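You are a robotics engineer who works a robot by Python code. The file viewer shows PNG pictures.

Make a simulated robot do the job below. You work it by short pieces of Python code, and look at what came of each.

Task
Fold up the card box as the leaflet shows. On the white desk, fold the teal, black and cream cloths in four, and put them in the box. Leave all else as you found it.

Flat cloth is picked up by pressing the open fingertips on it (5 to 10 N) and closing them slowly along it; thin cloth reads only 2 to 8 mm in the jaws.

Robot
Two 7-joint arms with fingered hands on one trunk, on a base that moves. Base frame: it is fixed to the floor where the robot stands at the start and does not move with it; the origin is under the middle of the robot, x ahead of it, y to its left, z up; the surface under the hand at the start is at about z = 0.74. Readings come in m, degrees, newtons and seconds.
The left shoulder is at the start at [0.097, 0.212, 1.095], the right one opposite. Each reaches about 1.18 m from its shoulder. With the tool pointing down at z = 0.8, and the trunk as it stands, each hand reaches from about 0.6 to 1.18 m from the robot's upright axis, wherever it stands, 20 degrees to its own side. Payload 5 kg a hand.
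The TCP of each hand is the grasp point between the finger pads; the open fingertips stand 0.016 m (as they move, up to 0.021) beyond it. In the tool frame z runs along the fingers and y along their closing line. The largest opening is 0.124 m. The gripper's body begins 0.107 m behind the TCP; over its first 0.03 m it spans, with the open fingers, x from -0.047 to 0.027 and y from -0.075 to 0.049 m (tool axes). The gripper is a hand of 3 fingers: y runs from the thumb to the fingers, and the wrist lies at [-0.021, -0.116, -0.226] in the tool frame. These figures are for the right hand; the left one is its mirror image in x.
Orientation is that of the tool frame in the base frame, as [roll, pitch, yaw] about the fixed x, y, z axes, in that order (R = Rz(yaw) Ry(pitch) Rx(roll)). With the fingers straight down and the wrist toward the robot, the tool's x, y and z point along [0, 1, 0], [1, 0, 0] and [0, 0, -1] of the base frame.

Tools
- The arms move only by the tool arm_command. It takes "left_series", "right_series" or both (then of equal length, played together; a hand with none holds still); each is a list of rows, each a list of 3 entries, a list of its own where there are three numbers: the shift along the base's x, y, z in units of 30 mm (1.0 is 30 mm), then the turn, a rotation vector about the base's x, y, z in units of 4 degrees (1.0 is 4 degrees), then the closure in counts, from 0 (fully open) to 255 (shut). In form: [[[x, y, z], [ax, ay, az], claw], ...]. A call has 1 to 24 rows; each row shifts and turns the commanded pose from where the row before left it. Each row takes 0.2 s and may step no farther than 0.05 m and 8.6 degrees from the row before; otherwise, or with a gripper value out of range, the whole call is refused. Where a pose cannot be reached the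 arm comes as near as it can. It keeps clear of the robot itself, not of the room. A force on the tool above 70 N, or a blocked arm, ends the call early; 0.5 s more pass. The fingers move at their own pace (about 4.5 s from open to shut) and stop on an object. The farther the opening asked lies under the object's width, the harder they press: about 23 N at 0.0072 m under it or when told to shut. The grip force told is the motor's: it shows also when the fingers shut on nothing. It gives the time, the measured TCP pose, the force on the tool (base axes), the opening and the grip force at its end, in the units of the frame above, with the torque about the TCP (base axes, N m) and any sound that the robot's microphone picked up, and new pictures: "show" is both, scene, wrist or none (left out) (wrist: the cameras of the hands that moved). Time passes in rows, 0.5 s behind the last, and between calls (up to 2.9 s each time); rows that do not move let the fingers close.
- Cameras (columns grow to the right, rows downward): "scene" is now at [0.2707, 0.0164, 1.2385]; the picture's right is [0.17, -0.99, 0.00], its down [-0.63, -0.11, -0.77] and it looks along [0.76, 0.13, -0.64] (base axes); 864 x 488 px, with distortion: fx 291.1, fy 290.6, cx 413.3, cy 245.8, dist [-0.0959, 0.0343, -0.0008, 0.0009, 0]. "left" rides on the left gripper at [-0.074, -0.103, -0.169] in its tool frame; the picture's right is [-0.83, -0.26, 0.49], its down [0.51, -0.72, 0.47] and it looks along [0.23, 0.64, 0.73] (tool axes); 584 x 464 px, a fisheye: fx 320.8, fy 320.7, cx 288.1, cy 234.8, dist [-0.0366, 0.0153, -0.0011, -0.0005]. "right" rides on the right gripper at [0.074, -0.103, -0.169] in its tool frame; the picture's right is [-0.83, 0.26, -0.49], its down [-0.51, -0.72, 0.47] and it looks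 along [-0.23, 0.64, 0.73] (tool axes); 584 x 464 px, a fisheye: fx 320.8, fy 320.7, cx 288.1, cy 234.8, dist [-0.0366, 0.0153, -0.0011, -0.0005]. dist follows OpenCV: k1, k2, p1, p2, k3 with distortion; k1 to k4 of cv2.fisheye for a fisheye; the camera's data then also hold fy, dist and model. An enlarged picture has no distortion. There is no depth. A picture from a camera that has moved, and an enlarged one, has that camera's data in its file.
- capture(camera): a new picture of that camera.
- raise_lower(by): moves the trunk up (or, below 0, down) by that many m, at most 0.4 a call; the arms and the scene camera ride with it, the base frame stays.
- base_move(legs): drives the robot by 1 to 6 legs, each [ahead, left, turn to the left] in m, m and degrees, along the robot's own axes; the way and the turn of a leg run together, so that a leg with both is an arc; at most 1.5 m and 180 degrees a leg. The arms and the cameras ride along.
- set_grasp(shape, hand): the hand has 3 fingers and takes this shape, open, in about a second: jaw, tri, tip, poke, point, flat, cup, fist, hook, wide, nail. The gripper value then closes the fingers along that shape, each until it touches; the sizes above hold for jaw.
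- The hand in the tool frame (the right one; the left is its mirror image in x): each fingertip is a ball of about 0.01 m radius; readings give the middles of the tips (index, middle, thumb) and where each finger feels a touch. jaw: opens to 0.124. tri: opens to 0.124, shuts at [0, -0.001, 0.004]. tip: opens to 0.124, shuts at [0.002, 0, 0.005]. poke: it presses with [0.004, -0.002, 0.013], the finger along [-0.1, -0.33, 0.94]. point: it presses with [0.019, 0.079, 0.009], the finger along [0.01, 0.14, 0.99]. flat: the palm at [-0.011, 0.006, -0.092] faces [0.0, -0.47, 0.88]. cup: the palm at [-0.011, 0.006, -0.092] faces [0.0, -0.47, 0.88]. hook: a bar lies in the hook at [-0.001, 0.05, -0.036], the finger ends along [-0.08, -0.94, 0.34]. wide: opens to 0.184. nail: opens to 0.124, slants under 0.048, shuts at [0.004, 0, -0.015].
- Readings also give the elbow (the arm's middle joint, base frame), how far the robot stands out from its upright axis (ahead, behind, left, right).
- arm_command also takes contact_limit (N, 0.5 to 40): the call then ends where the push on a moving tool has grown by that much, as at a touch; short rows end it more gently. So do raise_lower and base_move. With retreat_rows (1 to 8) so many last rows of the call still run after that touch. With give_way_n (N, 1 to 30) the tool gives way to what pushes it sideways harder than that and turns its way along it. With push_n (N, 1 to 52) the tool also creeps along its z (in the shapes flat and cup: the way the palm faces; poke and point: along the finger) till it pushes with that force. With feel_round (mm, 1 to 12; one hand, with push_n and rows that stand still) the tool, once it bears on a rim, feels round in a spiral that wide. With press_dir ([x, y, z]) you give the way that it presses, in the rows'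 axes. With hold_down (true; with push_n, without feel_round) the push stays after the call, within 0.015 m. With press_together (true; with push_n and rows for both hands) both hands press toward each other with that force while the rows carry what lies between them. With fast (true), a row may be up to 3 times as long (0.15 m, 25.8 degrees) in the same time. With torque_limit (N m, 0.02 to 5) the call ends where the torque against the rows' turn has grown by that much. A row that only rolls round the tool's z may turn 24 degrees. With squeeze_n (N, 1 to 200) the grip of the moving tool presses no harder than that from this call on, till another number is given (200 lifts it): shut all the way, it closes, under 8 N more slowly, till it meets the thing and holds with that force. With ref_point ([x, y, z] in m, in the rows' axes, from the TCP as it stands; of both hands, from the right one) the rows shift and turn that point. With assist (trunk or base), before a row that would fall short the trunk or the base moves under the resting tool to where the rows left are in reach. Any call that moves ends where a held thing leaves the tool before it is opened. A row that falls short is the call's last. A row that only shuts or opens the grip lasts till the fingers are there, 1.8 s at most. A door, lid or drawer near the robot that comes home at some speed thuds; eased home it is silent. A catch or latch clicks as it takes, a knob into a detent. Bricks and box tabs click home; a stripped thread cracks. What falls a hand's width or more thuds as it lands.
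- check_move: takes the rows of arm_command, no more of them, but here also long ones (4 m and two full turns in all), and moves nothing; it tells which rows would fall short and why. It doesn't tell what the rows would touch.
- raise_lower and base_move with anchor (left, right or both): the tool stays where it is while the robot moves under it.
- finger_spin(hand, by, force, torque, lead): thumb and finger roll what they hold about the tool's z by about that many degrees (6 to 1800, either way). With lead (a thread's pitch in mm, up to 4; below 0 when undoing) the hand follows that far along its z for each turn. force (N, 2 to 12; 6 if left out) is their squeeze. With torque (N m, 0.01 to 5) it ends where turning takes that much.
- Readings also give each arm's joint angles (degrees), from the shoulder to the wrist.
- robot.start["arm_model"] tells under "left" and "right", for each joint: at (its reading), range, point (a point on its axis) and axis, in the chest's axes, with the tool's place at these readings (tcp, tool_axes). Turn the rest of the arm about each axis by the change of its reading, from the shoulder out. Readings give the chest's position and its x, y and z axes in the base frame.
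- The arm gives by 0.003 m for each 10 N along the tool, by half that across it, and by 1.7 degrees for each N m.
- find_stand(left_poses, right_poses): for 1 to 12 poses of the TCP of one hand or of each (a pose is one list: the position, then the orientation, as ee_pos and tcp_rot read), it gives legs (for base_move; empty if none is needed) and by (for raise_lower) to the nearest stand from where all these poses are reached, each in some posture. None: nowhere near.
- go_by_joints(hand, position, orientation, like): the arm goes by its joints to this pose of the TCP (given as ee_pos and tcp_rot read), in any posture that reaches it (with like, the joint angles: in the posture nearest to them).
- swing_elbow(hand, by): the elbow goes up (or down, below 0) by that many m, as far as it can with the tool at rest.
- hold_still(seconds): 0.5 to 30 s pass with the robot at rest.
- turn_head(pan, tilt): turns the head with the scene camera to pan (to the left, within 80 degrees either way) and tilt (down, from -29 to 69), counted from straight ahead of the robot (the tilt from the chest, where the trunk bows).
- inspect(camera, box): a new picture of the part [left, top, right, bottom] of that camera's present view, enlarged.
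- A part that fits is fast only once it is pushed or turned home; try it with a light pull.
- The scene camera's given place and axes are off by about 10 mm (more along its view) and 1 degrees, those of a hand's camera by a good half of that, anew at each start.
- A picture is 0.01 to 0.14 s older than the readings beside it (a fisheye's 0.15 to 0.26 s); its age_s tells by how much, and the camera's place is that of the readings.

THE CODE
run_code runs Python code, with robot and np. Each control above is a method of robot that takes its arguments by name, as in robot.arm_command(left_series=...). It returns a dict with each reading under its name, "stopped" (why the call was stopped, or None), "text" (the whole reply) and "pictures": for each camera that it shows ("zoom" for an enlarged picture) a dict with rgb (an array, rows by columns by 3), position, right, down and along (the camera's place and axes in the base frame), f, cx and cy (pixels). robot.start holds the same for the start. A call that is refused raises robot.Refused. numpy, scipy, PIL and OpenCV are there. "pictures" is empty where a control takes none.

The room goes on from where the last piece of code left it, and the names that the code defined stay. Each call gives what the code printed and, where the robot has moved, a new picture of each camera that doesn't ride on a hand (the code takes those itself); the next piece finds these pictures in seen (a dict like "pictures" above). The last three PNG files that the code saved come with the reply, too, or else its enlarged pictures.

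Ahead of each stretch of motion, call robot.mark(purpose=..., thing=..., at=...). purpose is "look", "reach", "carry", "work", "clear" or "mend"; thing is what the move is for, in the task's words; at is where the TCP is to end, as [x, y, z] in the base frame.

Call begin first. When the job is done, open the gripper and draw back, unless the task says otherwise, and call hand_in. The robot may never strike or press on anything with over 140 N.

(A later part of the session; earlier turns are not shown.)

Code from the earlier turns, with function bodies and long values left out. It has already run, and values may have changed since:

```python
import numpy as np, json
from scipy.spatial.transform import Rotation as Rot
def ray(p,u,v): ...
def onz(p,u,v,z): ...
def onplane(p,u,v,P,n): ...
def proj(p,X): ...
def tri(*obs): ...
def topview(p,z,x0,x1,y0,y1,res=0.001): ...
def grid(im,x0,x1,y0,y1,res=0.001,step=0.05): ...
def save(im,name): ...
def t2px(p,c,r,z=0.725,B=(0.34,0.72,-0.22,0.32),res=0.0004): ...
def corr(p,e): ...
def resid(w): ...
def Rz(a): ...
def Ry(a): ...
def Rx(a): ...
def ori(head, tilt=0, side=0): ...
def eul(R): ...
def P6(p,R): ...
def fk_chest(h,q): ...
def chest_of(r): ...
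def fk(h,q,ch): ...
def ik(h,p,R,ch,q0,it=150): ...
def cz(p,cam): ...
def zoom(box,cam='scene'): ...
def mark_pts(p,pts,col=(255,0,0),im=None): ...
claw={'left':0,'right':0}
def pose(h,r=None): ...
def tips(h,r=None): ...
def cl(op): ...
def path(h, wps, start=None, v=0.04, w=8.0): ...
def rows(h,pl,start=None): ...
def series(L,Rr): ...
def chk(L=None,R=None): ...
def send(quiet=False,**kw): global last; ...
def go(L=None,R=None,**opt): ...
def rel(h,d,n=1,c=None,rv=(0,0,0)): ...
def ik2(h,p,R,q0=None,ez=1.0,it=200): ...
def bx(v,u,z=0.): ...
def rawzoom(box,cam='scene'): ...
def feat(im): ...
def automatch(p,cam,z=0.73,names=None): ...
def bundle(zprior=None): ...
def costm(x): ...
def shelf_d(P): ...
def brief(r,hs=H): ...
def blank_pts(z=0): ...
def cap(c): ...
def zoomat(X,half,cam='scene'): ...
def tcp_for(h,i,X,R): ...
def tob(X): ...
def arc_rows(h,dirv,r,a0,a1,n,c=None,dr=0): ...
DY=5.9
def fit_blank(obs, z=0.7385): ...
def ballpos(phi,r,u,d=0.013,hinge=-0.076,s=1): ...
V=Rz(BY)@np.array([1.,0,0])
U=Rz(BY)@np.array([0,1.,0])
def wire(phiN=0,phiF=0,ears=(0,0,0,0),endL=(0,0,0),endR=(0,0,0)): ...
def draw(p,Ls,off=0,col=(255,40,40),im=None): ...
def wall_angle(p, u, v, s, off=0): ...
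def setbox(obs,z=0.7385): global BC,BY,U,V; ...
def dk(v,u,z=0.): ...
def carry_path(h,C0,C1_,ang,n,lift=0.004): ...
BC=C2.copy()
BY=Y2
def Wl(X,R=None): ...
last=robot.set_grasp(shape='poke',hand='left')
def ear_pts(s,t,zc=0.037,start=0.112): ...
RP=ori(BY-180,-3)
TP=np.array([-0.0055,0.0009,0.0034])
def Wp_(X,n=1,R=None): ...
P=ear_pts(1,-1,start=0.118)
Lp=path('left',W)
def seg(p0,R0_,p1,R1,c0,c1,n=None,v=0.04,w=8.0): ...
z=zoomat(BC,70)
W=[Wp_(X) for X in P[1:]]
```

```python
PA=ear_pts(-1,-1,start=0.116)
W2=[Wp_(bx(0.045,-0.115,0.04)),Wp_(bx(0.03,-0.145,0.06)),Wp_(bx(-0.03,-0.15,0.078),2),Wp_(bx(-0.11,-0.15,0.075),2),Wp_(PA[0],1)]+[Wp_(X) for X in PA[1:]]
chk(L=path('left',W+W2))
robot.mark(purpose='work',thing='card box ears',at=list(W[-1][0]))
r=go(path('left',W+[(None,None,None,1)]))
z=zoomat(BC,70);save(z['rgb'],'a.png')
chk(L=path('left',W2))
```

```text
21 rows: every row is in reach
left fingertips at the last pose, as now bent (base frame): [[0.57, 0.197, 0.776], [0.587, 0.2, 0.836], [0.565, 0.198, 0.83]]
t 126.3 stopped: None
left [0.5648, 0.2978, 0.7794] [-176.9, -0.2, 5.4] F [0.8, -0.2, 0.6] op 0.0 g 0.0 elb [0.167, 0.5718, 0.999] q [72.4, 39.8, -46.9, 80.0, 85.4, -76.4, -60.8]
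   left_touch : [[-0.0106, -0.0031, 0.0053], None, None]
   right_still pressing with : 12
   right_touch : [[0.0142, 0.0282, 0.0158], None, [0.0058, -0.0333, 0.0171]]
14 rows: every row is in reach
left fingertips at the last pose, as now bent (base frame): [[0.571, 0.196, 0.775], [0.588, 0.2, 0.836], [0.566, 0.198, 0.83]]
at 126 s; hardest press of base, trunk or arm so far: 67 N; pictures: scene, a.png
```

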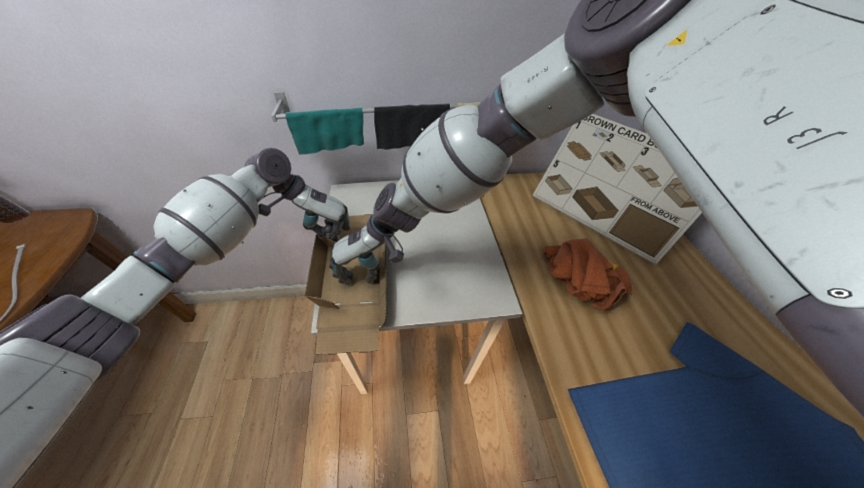

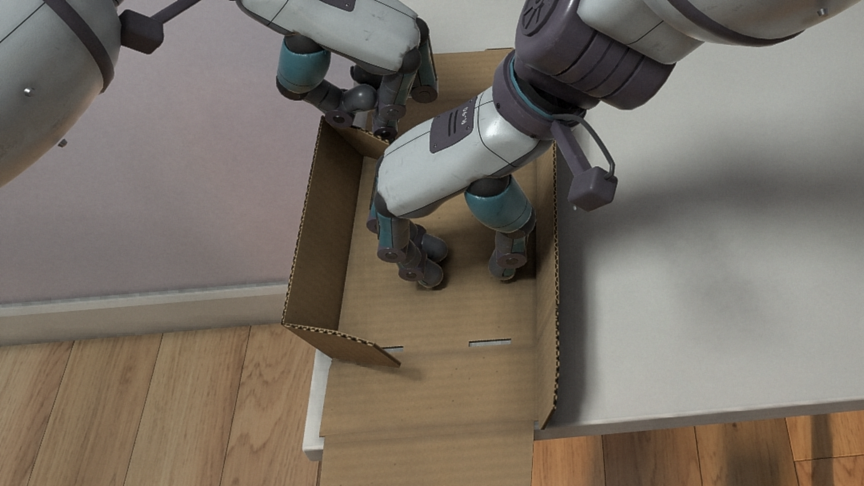

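```python
robot.mark(purpose='work',thing='card box ears',at=list(W2[-1][0]))
r=go(path('left',W2+[(None,None,None,1)]))
z=zoomat(BC,70);save(z['rgb'],'a.png')
save(np.hstack([cap('left')['rgb'],cap('right')['rgb']]),'c.png')
```

```text
t 129.8 stopped: None
left [0.5751, 0.197, 0.7795] [-177.1, 0.0, 5.4] F [0.6, 0.5, 0.3] op 0.0 g 0.1 elb [0.2011, 0.518, 0.9861] q [74.5, 32.3, -49.8, 79.5, 80.6, -74.9, -54.1]
   left_touch : [[-0.0146, 0.0138, -0.0207], None, None]
   right_still pressing with : 12
   right_touch : [[0.013, 0.0278, 0.0161], None, [0.0044, -0.0337, 0.016]]
at 130 s; hardest press of base, trunk or arm so far: 67 N; pictures: scene, a.png, c.png
```

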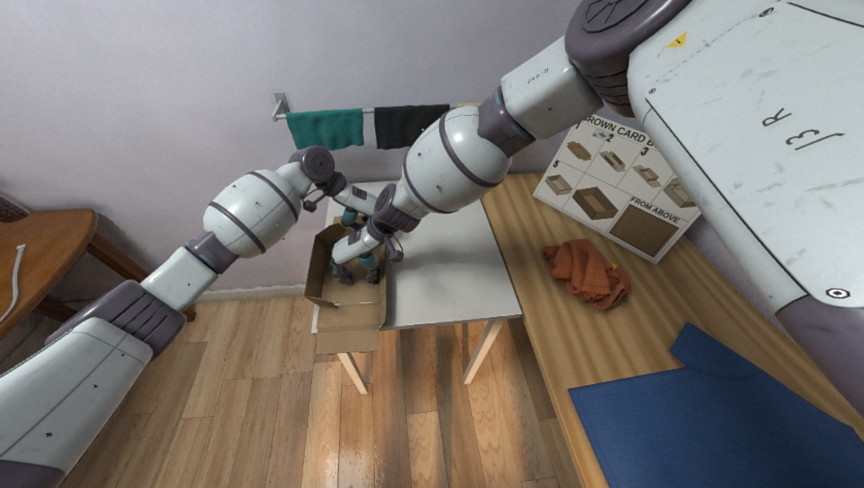

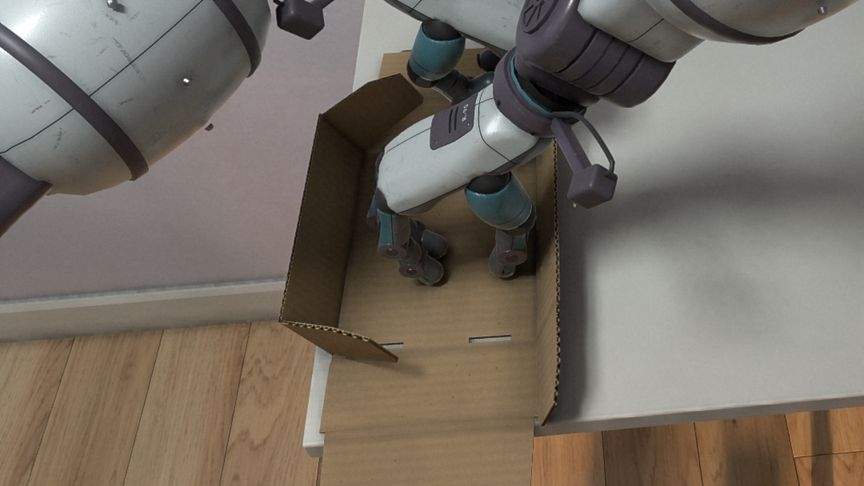

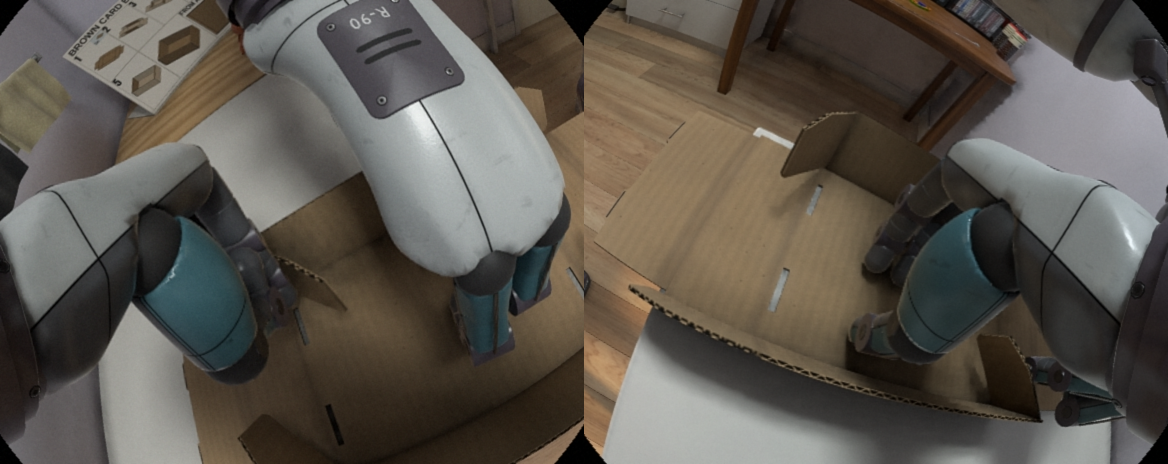

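```python
TR=np.array([0,-0.0339,0.0027]);RE_=ori(DY+36,45);OFFR=np.array([0.006,-0.001,0.006])
def Wr(X,n=1,R=None,c=None): R=RE_ if R is None else R;return (X+OFFR-R@TR,R,c,n)
pr,Rr=pose('right');PE=ear_pts(-1,1,zc=0.035,start=0.12)
Rp=path('right',[(pr+[0,0,0.004],None,None,2),(pr+[-0.003,0,0.085],None,cl(0.046),2),Wr(bx(-0.085,0.11,0.085),4,ori(DY+60,24)),Wr(PE[0]+[0,0,0.03],3),Wr(PE[0],1)])
HL=bx(0.008,-0.05,0.0115);RP2=ori(BY-180,2)
Lp=path('left',[Wp_(bx(-0.045,-0.115,0.04)),Wp_(bx(-0.04,-0.14,0.062)),Wp_(bx(-0.025,-0.135,0.09)),Wp_(bx(-0.01,-0.11,0.095),2),Wp_(HL+[0,0,0.08],3,RP2),Wp_(HL+[0,0,0.008],3,RP2)])
chk(Lp,Rp);print(len(Lp),len(Rp))
q=np.array(last['right_joint angles'])
for p_,R_,_ in Rp[::3]+[Rp[-1]]:
    q,e,m,el,w=ik('right',p_,R_,chest_of(last),q,it=30);print(np.round(q),round(e,3),el,w)
```

```text
13 rows: every row is in reach
left fingertips at the last pose, as now bent (base frame): [[0.532, 0.251, 0.757], [0.548, 0.26, 0.817], [0.527, 0.258, 0.811]]
right fingertips at the last pose, as now bent (base frame): [[0.381, 0.14, 0.815], [0.397, 0.122, 0.815], [0.357, 0.108, 0.777]]
11 13
[ 128.    6. -142.   91.   -7.   12.  100.] 0.0 [ 0.3458 -0.1646  1.3206] [0.4734 0.102  0.9907]
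[ 136.    8. -140.   96.  -13.   14.  111.] 0.0 [ 0.3304 -0.1806  1.3847] [0.4704 0.1021 1.0737]
[ 124.   29. -130.  113.   -6.  -11.   95.] 0.0 [ 0.3029 -0.3465  1.2852] [0.3726 0.0055 1.0253]
[  92.   47. -103.  124.  -21.  -29.   86.] 0.0 [ 0.1903 -0.4624  1.094 ] [ 0.2677 -0.0469  0.9612]
[ 64.  49. -85. 123. -47. -35.  95.] 0.0 [ 0.0857 -0.4736  0.9803] [ 0.2038 -0.0579  0.8829]
[ 60.  48. -81. 123. -45. -33.  91.] 0.0 [ 0.0701 -0.4719  0.9665] [ 0.2038 -0.0579  0.8829]
at 130 s; hardest press of base, trunk or arm so far: 67 N; pictures: scene
```

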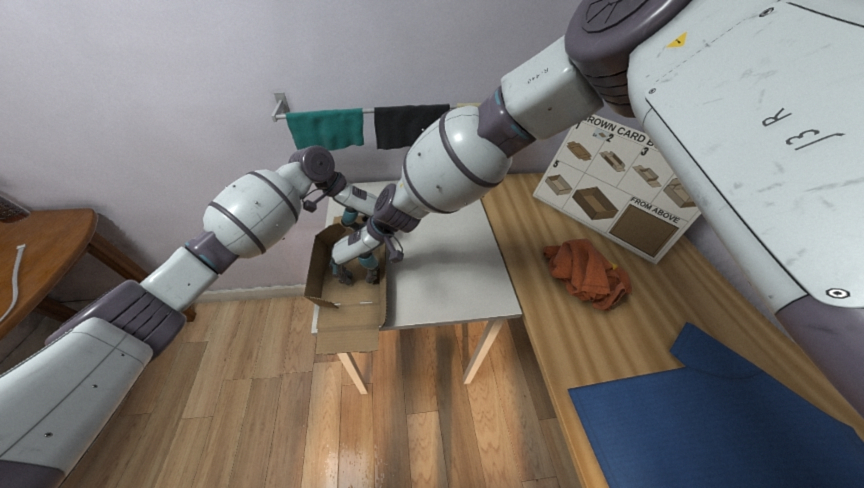

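```python
robot.mark(purpose='reach',thing='card box ear',at=list(Rp[-1][0]))
r=go(Lp,Rp)
r=send(left_series=rel('left',[0,0,-0.016],4),contact_limit=2.5)
r=send(left_series=rel('left',[0,0,0],5),push_n=20,hold_down=True)
print(last['right_fingertips'],tob(tips('right')[2]-OFFR),tob(tips('left')[0]))
z=zoomat(BC,80);save(draw(z,wire(72,66,(0,68,68,62))),'a.png')
save(np.hstack([cap('left')['rgb'],draw(cap('right'),wire(72,66,(0,68,68,62)),OFFR)]),'c.png')
```

```text
t 133.5 stopped: None
left [0.5364, 0.2516, 0.7616] [178.1, 0.3, 5.0] F [-0.3, 0.2, 0.2] op 0.0 g 0.1 elb [0.1489, 0.5681, 0.9749] q [67.9, 39.2, -45.7, 84.3, 86.8, -72.6, -59.6]
right [0.37, 0.1188, 0.7993] [135.0, 0.1, 131.8] F [-0.2, -0.4, 0.2] op 0.046 g 0.1 elb [0.126, -0.4717, 1.0151] q [74.4, 48.4, -97.3, 122.9, -50.9, -40.5, 103.4]
t 134.8 stopped: stopped in row 4 (left hand): the force on the tool changed by as much as was asked; the commanded pose now lies on the row's line, as far along as the tool got
left [0.5365, 0.2513, 0.7522] [178.1, 0.3, 5.0] F [0.0, -0.1, 0.4] op 0.0 g 0.1 elb [0.1481, 0.5651, 0.9721] q [67.5, 38.8, -45.7, 83.6, 86.6, -72.2, -60.3]
   stopped in row 4 (left hand) : the force on the tool changed by as much as was asked; the commanded pose now lies on the row's line, as far along as the tool got
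t 136.3 stopped: None
left [0.5366, 0.2526, 0.7523] [177.5, 0.4, 5.0] F [-4.6, -3.0, 19.3] op 0.0 g 0.0 elb [0.1468, 0.564, 0.9711] q [67.3, 38.7, -45.4, 82.8, 87.2, -72.3, -61.2]
   left_mean force : [-3.24, -2.49, 15.22]
   left_still pressing with : 20
   left_touch : [[-0.0078, 0.0075, 0.0149], None, None]
   right_mean force : [-0.18, -0.19, 0.11]
[[0.0079, 0.0334, 0.0059], [-0.0157, 0.0329, 0.0043], [0.0003, -0.0345, 0.0032]] [-0.1207  0.148   0.0288] [ 0.008  -0.0511  0.0103]
at 136 s; hardest press of base, trunk or arm so far: 67 N; pictures: scene, a.png, c.png
```

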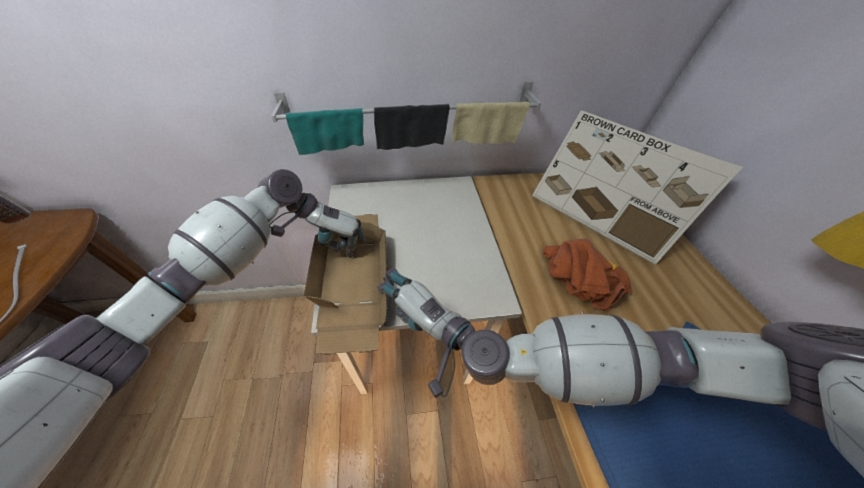

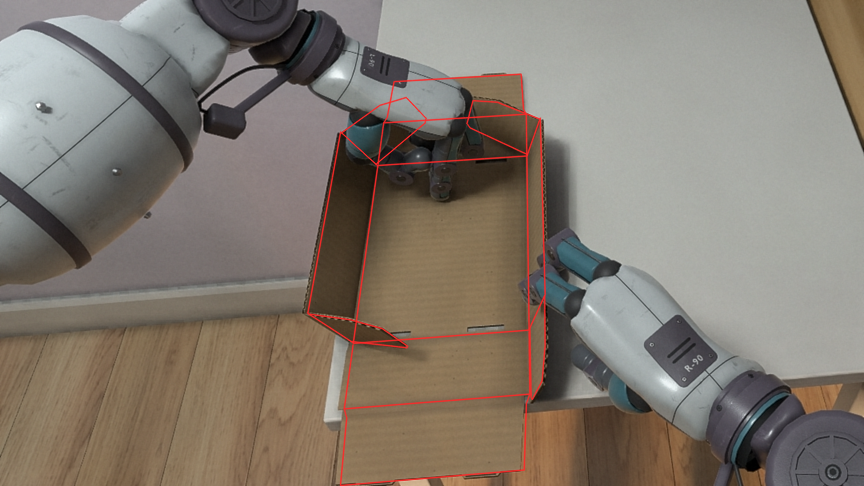

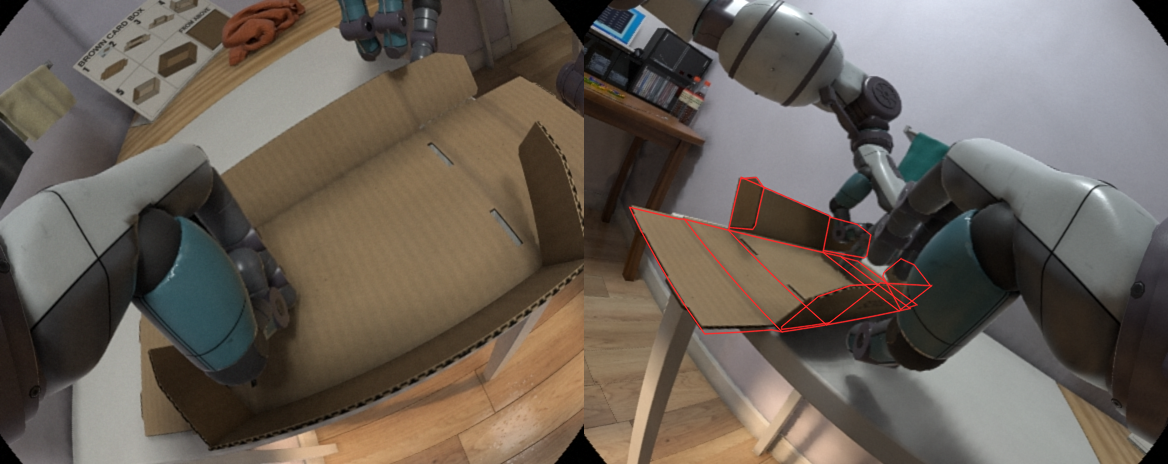

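```python
TR=np.array(last['right_fingertips'][2])
W=[Wr(X) for X in PE[1:]]
robot.mark(purpose='work',thing='card box ear',at=list(W[-1][0]))
r=go(R=path('right',W+[(None,None,None,1)]))
save(zoomat(BC,80)['rgb'],'a.png')
RE2=ori(DY+30,50);TR2=np.array([0.0003,-0.0375,0.003])
def Wr2(X,n=1,c=None,R=None): R=RE2 if R is None else R;return (X+OFFR-R@TR2,R,c,n)
W=[Wr(bx(-0.045,0.12,0.038)),Wr(bx(-0.035,0.16,0.04)),Wr2(bx(-0.025,0.22,0.035),2,cl(0.052)),Wr2(bx(-0.018,0.25,0.01)),Wr2(bx(-0.016,0.245,-0.026))]
chk(R=path('right',W))
robot.mark(purpose='reach',thing='card box end wall',at=list(W[-1][0]))
r=go(R=path('right',W))
z=zoomat(bx(0,0.05),85);save(draw(z,wire(72,66,(68,68,68,62))),'b.png')
save(np.hstack([cap('left')['rgb'],draw(cap('right'),wire(72,66,(68,68,68,62)),OFFR)]),'c.png')
```

```text
t 139.1 stopped: None
right [0.4274, 0.1956, 0.8061] [134.9, 0.0, 131.9] F [-0.7, 0.1, 0.2] op 0.0462 g 0.1 elb [0.185, -0.4022, 0.9971] q [78.0, 37.6, -95.6, 114.7, -42.2, -40.7, 99.0]
   left_still pressing with : 20
   left_touch : [[-0.0078, 0.0074, 0.0139], None, None]
   right_touch : [None, None, [-0.0084, -0.0366, 0.0122]]
6 rows: every row is in reach
right fingertips at the last pose, as now bent (base frame): [[0.279, 0.233, 0.771], [0.293, 0.213, 0.771], [0.247, 0.2, 0.721]]
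t 140.8 stopped: None
right [0.263, 0.2122, 0.7487] [129.8, -0.1, 126.1] F [-0.1, -0.3, 0.0] op 0.0504 g 0.0 elb [0.108, -0.3802, 0.9079] q [62.0, 34.5, -102.3, 119.8, -63.6, -60.2, 99.4]
   left_still pressing with : 20
   left_touch : [[-0.0089, 0.0094, 0.015], None, None]
at 141 s; hardest press of base, trunk or arm so far: 67 N; pictures: scene, a.png, b.png, c.png
```

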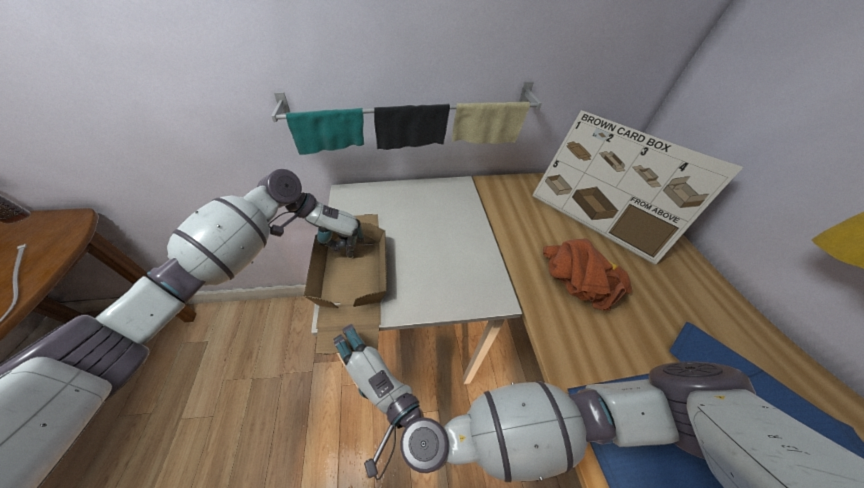

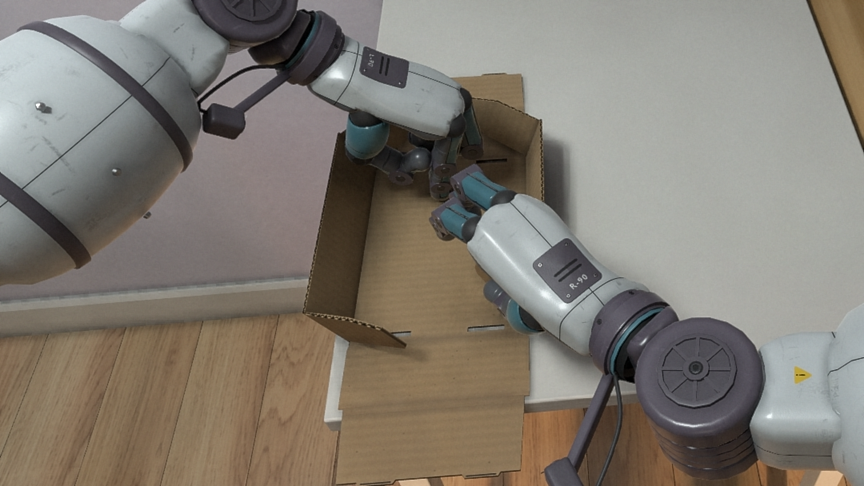

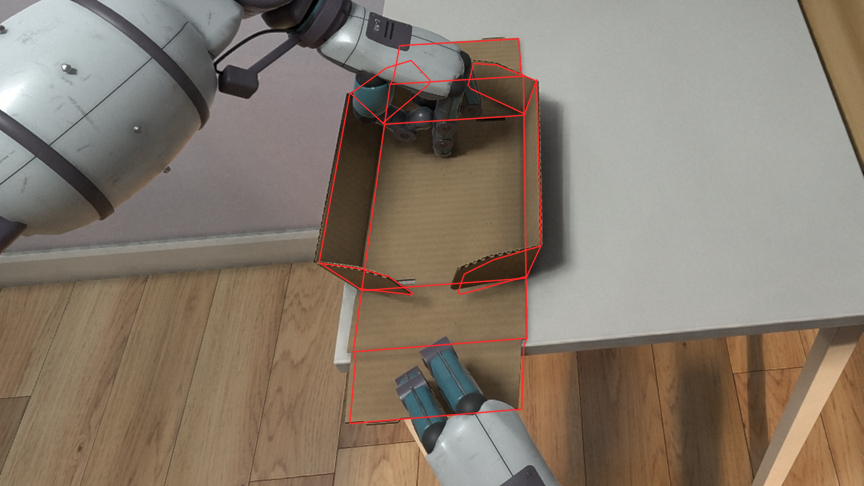

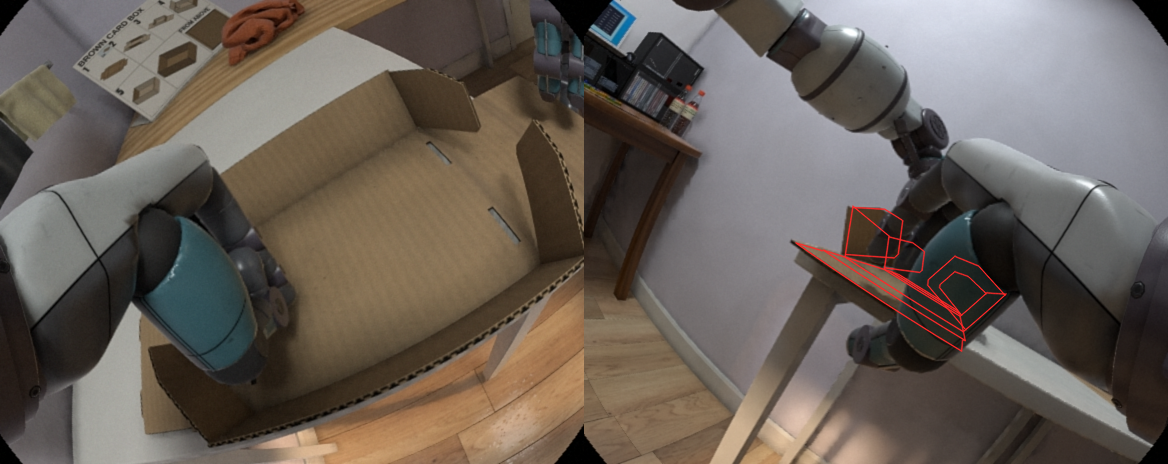

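```python
TR2=np.array(last['right_fingertips'][2])
def endpos(phi,r,t,v=0.,d=0.013):
    a=np.radians(phi);return bx(v,t*(0.1025+r*np.cos(a)+d*np.sin(a)),r*np.sin(a)-d*np.cos(a))
W=[Wr2(bx(-0.008,0.222,-0.026)),Wr2(bx(-0.003,0.205,-0.025))]+[Wr2(endpos(ph,rr,1)) for ph,rr in [(0,0.102),(10,0.102),(22,0.101),(35,0.10),(48,0.10),(62,0.10),(75,0.10)]]
robot.mark(purpose='work',thing='card box end wall',at=list(W[-1][0]))
r=go(R=path('right',W+[(None,None,None,2)]))
z=zoomat(bx(0,0.05,0.03),75);save(z['rgb'],'b.png')
save(np.hstack([draw(cap('left'),wire(72,66,(80,68,80,62),endL=(65,10,8))),cap('right')['rgb']]),'c.png')
```

```text
t 143.1 stopped: None
right [0.364, 0.2361, 0.8686] [130.5, 0.0, 125.7] F [-1.2, -0.4, -0.8] op 0.0506 g 0.0 elb [0.184, -0.366, 0.964] q [74.3, 32.7, -94.8, 124.6, -41.5, -58.5, 89.6]
   left_mean force : [-5.04, 2.4, 21.75]
   left_still pressing with : 20
   left_touch : [[-0.0083, 0.0087, 0.0147], None, None]
   right_mean force : [-0.99, -0.35, -0.9]
   right_touch : [None, None, [-0.0052, -0.0296, 0.0091]]
at 143 s; hardest press of base, trunk or arm so far: 67 N; pictures: scene, b.png, c.png
```

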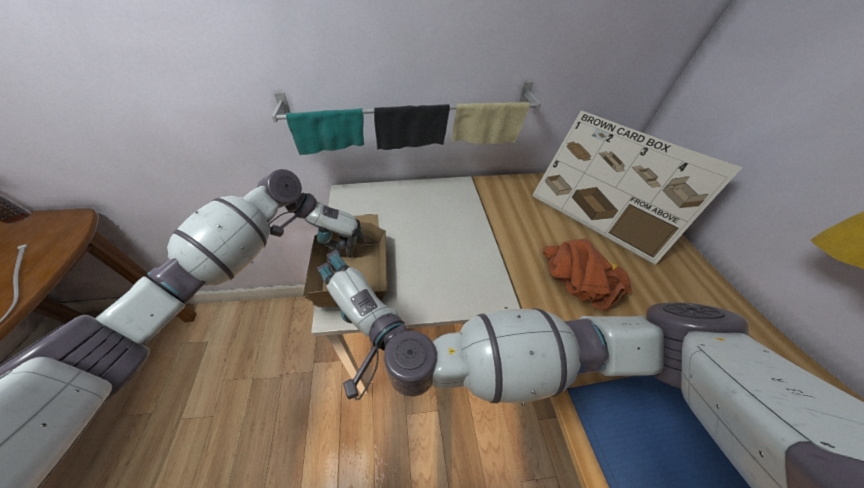

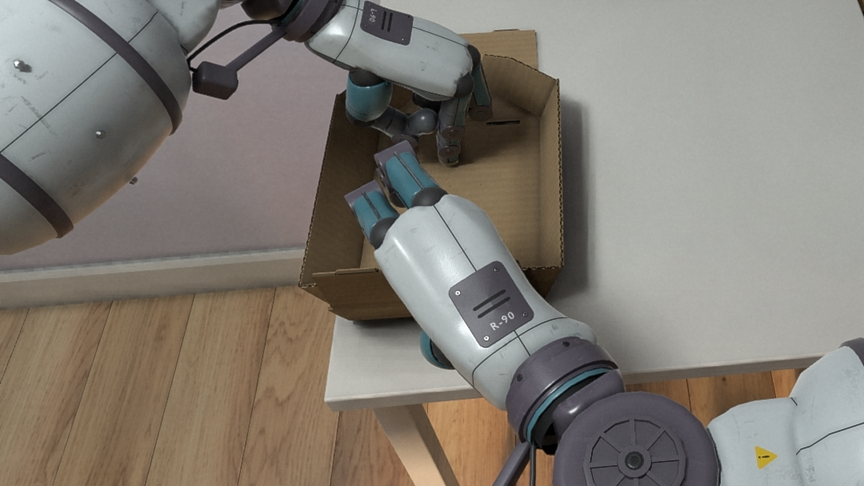

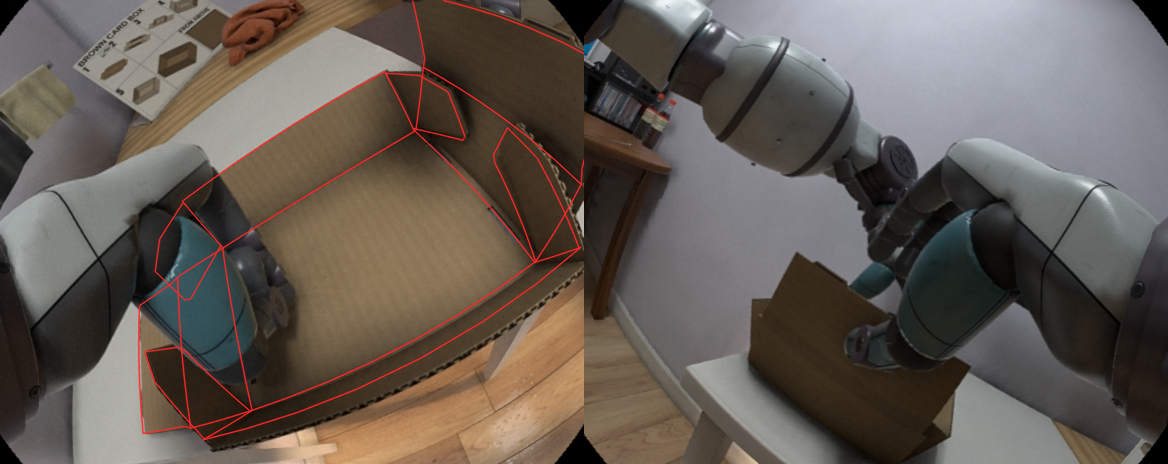

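```python
W=[Wr2(endpos(ph,rr,1)) for ph,rr in [(86,0.10),(97,0.099),(107,0.098),(116,0.096)]]
chk(R=path('right',W))
robot.mark(purpose='work',thing='card box end wall',at=list(W[-1][0]))
r=go(R=path('right',W+[(None,None,None,2)]))
z=zoomat(bx(0,0.05,0.03),75);save(z['rgb'],'b.png')
save(np.hstack([draw(cap('left'),wire(72,66,(100,68,100,62),endL=(100,20,15))),draw(cap('right'),wire(72,66,(100,68,100,62),endL=(100,20,15)),OFFR)]),'c.png')
```

```text
4 rows: every row is in reach
right fingertips at the last pose, as now bent (base frame): [[0.451, 0.265, 0.892], [0.465, 0.246, 0.892], [0.418, 0.231, 0.836]]
t 144.7 stopped: None
right [0.4337, 0.2435, 0.8687] [129.9, -0.1, 125.7] F [-2.6, -0.8, 2.2] op 0.0498 g 0.1 elb [0.2061, -0.355, 0.9801] q [77.6, 31.2, -92.5, 117.0, -39.5, -52.4, 93.3]
   left_mean force : [-4.19, 2.31, 21.24]
   left_still pressing with : 20
   left_touch : [[-0.0079, 0.0095, 0.0156], None, None]
   right_mean force : [-2.93, -0.73, 1.64]
   right_touch : [None, None, [-0.0088, -0.0378, 0.0146]]
at 145 s; hardest press of base, trunk or arm so far: 67 N; pictures: scene, b.png, c.png
```

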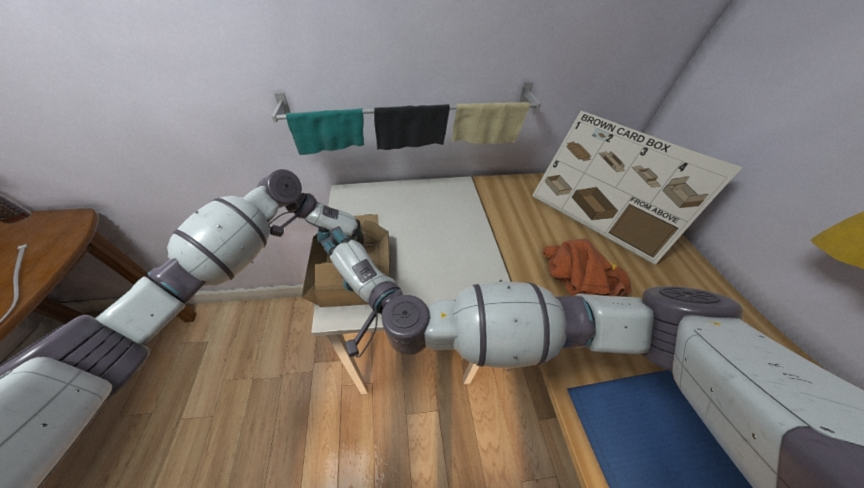

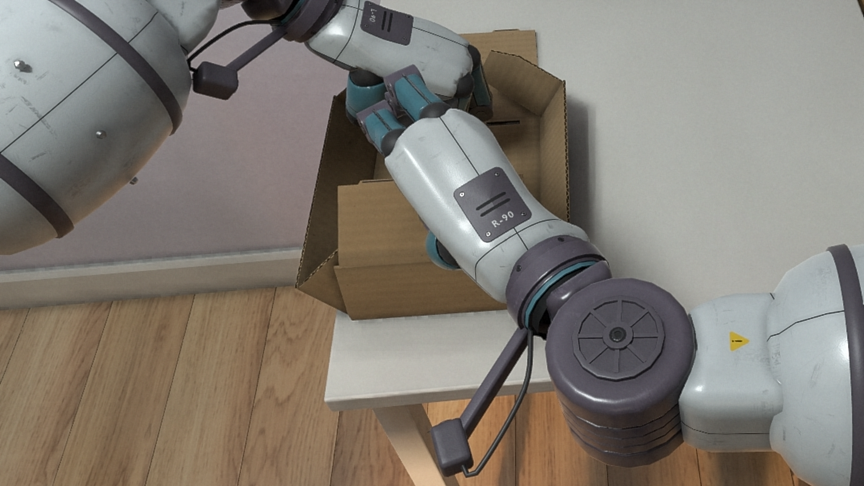

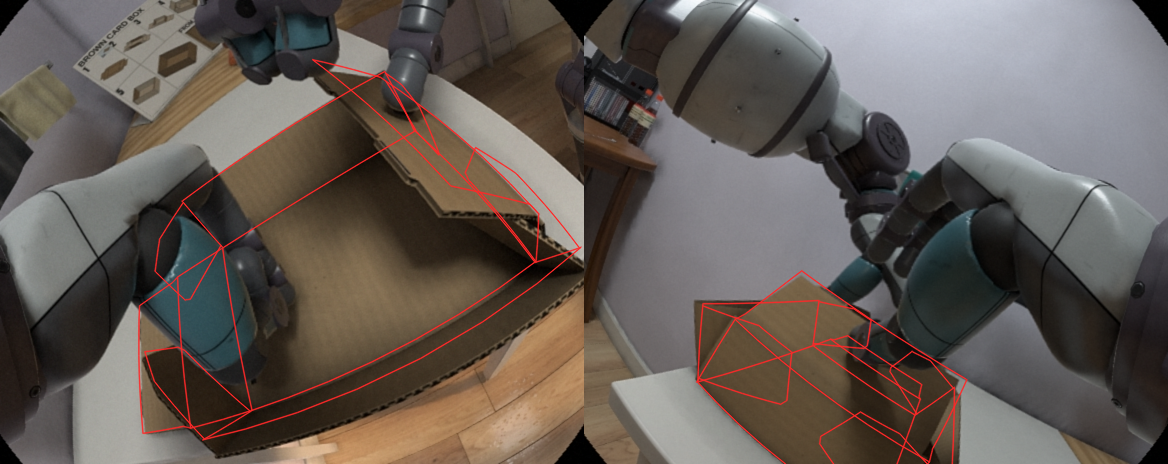

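```python
W=[Wr2(endpos(ph,rr,1),1,None,ori(DY+hd,tl)) for ph,rr,hd,tl in [(100,0.097,25,48),(84,0.098,19,45),(68,0.098,13,42),(54,0.097,7,39),(42,0.095,0,36)]]
chk(R=path('right',W))
robot.mark(purpose='reach',thing='card box end wall',at=list(W[-1][0]))
r=go(R=path('right',W+[(None,None,None,2)]))
an=dict(phiN=72,phiF=64,ears=(72,68,72,62),endL=(45,5,5))
z=zoomat(bx(0,0.05,0.03),75);save(draw(z,wire(**an)),'b.png')
save(np.hstack([draw(cap('left'),wire(**an)),draw(cap('right'),wire(**an),OFFR)]),'c.png')
```

```text
5 rows: every row is in reach
right fingertips at the last pose, as now bent (base frame): [[0.366, 0.235, 0.839], [0.369, 0.211, 0.839], [0.309, 0.22, 0.798]]
t 146.8 stopped: None
right [0.3346, 0.2235, 0.8215] [143.9, -0.2, 96.2] F [-0.2, -0.3, 0.3] op 0.0523 g 0.1 elb [0.1608, -0.2601, 0.8839] q [64.9, 19.0, -90.9, 122.6, -34.9, -95.7, 81.3]
   left_mean force : [-4.79, 2.39, 21.76]
   left_still pressing with : 20
   left_touch : [[-0.0077, 0.0092, 0.0155], None, None]
   right_mean force : [-0.16, -0.76, 0.05]
at 147 s; hardest press of base, trunk or arm so far: 67 N; pictures: scene, b.png, c.png
```

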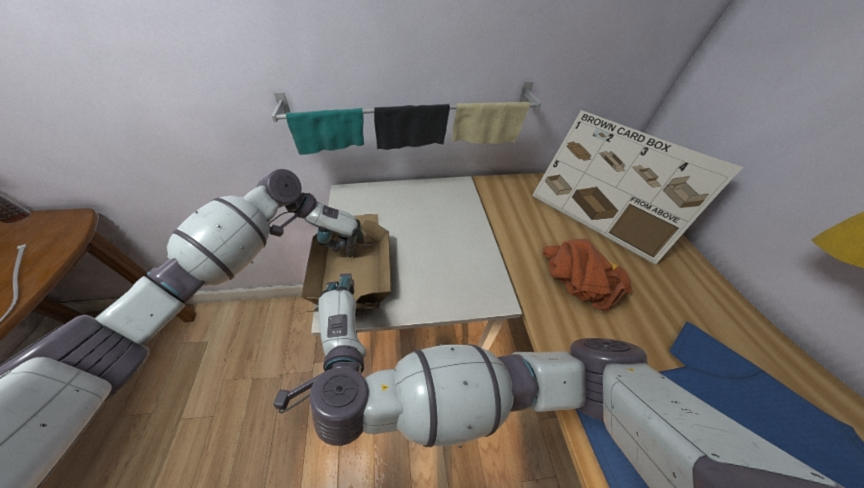

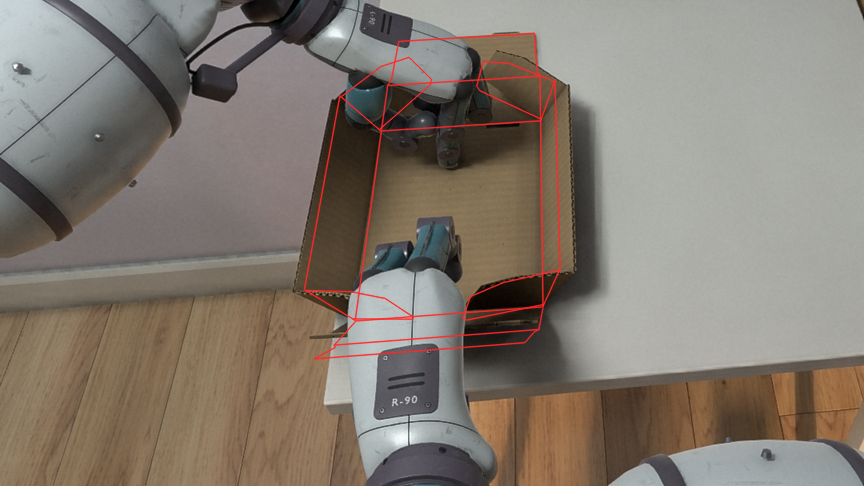

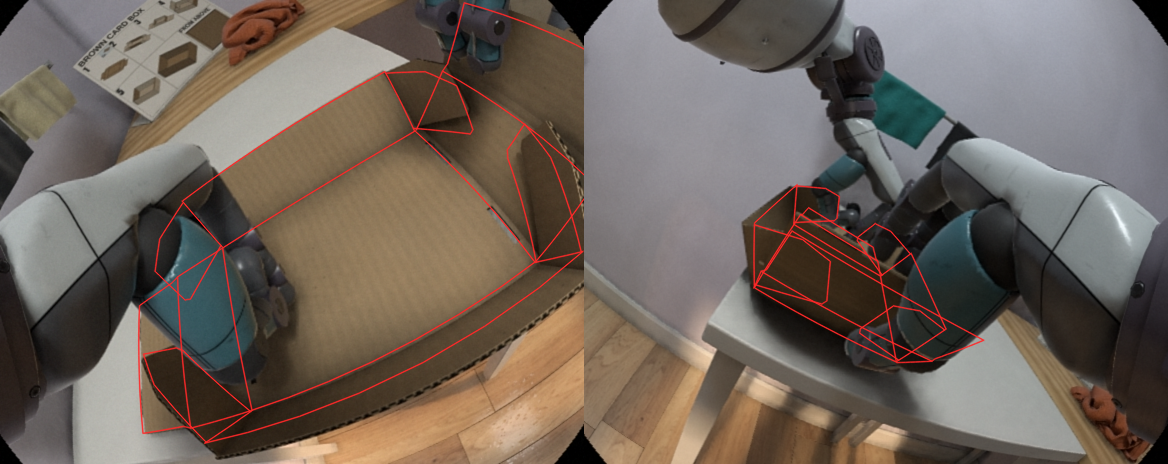

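```python
tipc=tob(onplane(z,309,337,bx(0.0708,0),V));print('tip corner',tipc,'tcp',tob(pose('right')[0]-OFFR))
a=np.radians(62);G=bx(0.0,tipc[1]-0.026*np.cos(a),tipc[2]-0.026*np.sin(a))+OFFR;print(tob(G-OFFR))
RG=ori(BY-90,29)
robot.mark(purpose='reach',thing='card box end wall',at=list(G))
r=go(R=path('right',[(G,RG,cl(0.03),2)]))
r=send(right_series=rel('right',[0,0,0],2,255),squeeze_n=7)
if last['right_opening']>0.006: r=send(right_series=rel('right',[0,0,0],3,255))
pl,Rl=pose('left')
Lp=path('left',[(pl+[0,0,0.05],None,None,2),(pl+[0,0.005,0.11],None,None,2),(dk(0.165,0.085,0.125),ori(DY-90,40),None,6)])
robot.mark(purpose='clear',thing='card box floor',at=list(Lp[-1][0]))
r=go(L=Lp)
last=robot.set_grasp(shape='jaw',hand='left');claw['left']=0
an=dict(phiN=58,phiF=56,ears=(72,62,72,62),endL=(52,5,5))
z=zoomat(bx(0,0.0,0.03),80);save(draw(z,wire(**an)),'b.png')
save(np.hstack([draw(cap('left'),wire(**an)),draw(cap('right'),wire(**an),OFFR)]),'c.png')
```

```text
tip corner [0.0708 0.1735 0.1092] tcp [0.0002 0.154  0.077 ]
[0.     0.1613 0.0863]
t 147.7 stopped: None
right [0.3282, 0.2229, 0.8309] [150.8, 0.6, 95.3] F [-0.1, -0.1, 0.2] op 0.0321 g 0.1 elb [0.1631, -0.2481, 0.882] q [64.6, 17.6, -86.7, 124.6, -26.8, -99.3, 76.9]
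   left_still pressing with : 20
   left_touch : [[-0.0084, 0.0093, 0.0157], None, None]
t 149.5 stopped: None
right [0.3278, 0.2225, 0.8305] [150.8, 0.5, 95.3] F [0.2, -0.3, 0.2] op 0.0 g 6.8 elb [0.1631, -0.249, 0.8821] q [64.6, 17.6, -86.8, 124.7, -26.9, -99.2, 77.0]
   left_mean force : [-4.71, 2.28, 21.75]
   left_still pressing with : 20
   left_touch : [[-0.0084, 0.0083, 0.015], None, None]
   right_mean force : [-0.23, -0.13, 0.31]
   right_touch : [[0.0083, 0.0002, 0.0054], [-0.0164, -0.0013, 0.0049], [-0.0004, -0.0033, 0.0031]]
t 152.0 stopped: None
left [0.4598, 0.4167, 0.8506] [140.2, -0.2, 6.4] F [-0.7, 0.5, 0.0] op 0.0 g 0.0 elb [0.0121, 0.6499, 0.968] q [46.5, 50.8, -17.7, 80.6, 129.4, -80.3, -87.4]
   right_touch : [[0.0098, 0.0001, 0.0057], [-0.0167, -0.0005, 0.0038], [-0.0002, -0.0039, 0.003]]
at 153 s; hardest press of base, trunk or arm so far: 67 N; pictures: scene, b.png, c.png
```

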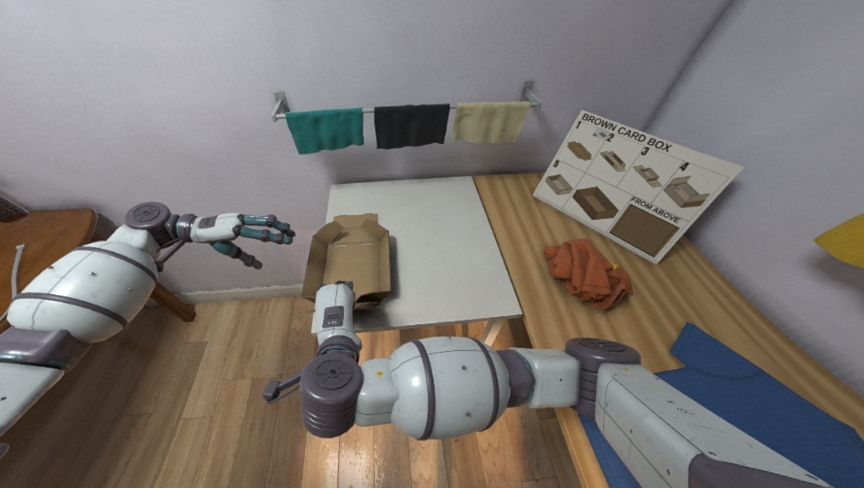

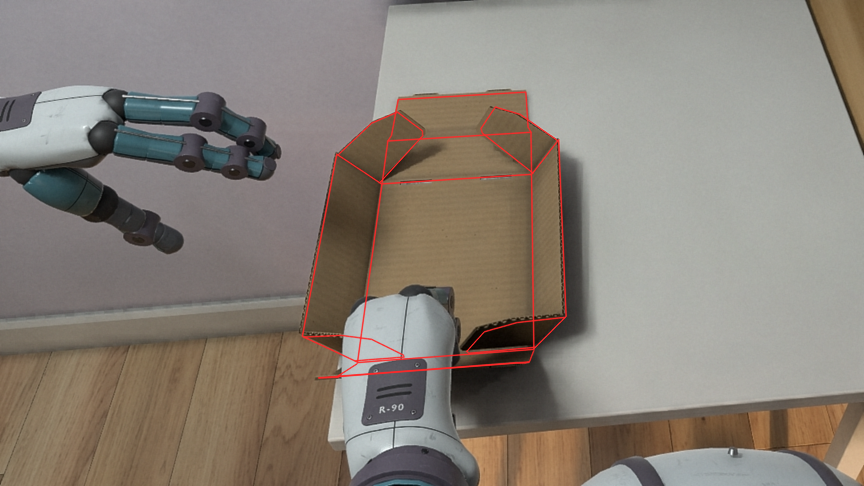

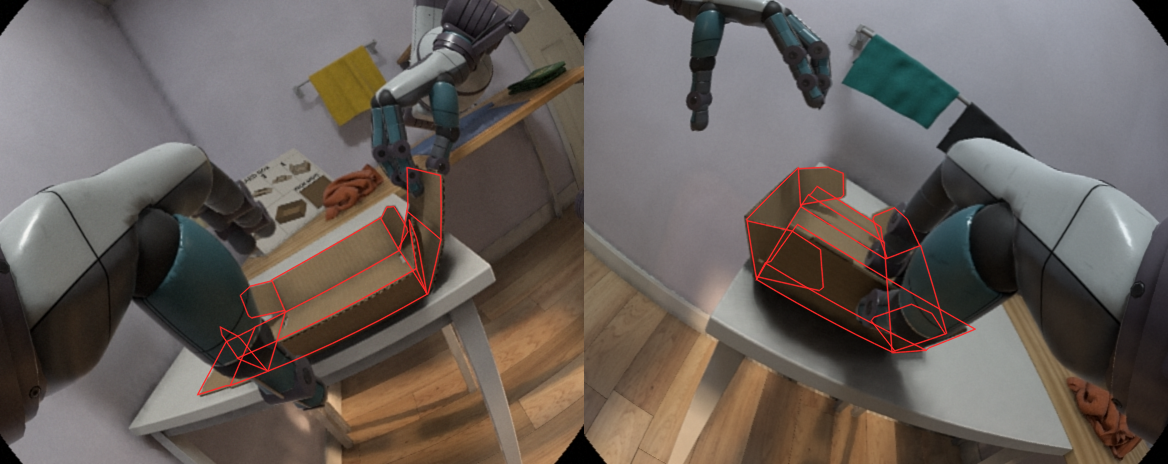

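```python
C3=dk(0.165,-0.168,0.002);Y3=DY+180
Rp=carry_path('right',BC,C3,Y3-BY,16,lift=0.002);chk(R=Rp)
robot.mark(purpose='carry',thing='card box',at=list(Rp[-1][0]))
r=go(R=Rp[:9])
if not r['stopped'] and last['right_elbow'][2]>0.89: r=go(R=Rp[9:]);BC=C3.copy();BY=Y3
z=zoomat(C3,80);save(draw(z,wire(**an)),'b.png')
```

```text
16 rows: every row is in reach
right fingertips at the last pose, as now bent (base frame): [[0.492, 0.018, 0.83], [0.517, 0.02, 0.831], [0.503, 0.001, 0.822]]
t 156.0 stopped: None
right [0.4018, 0.0643, 0.8327] [151.1, 0.1, 147.6] F [0.0, -0.3, -0.1] op 0.0 g 7.8 elb [0.1429, -0.512, 1.115] q [91.2, 55.4, -98.4, 121.5, 4.7, -15.0, 61.6]
   right_touch : [[0.0084, -0.0005, 0.0046], [-0.0145, -0.0014, 0.0047], [0.0001, -0.0032, 0.0042]]
t 157.9 stopped: None
right [0.5037, 0.0097, 0.8299] [150.9, 0.8, -174.2] F [0.0, -0.4, -0.1] op 0.0 g 7.2 elb [0.2581, -0.4228, 1.2239] q [115.9, 40.1, -124.9, 84.8, 2.9, 45.8, 62.5]
   right_touch : [[0.009, 0.0001, 0.0047], [-0.0146, -0.0021, 0.0055], [-0.0006, -0.0033, 0.003]]
at 158 s; hardest press of base, trunk or arm so far: 67 N; pictures: scene, b.png
```

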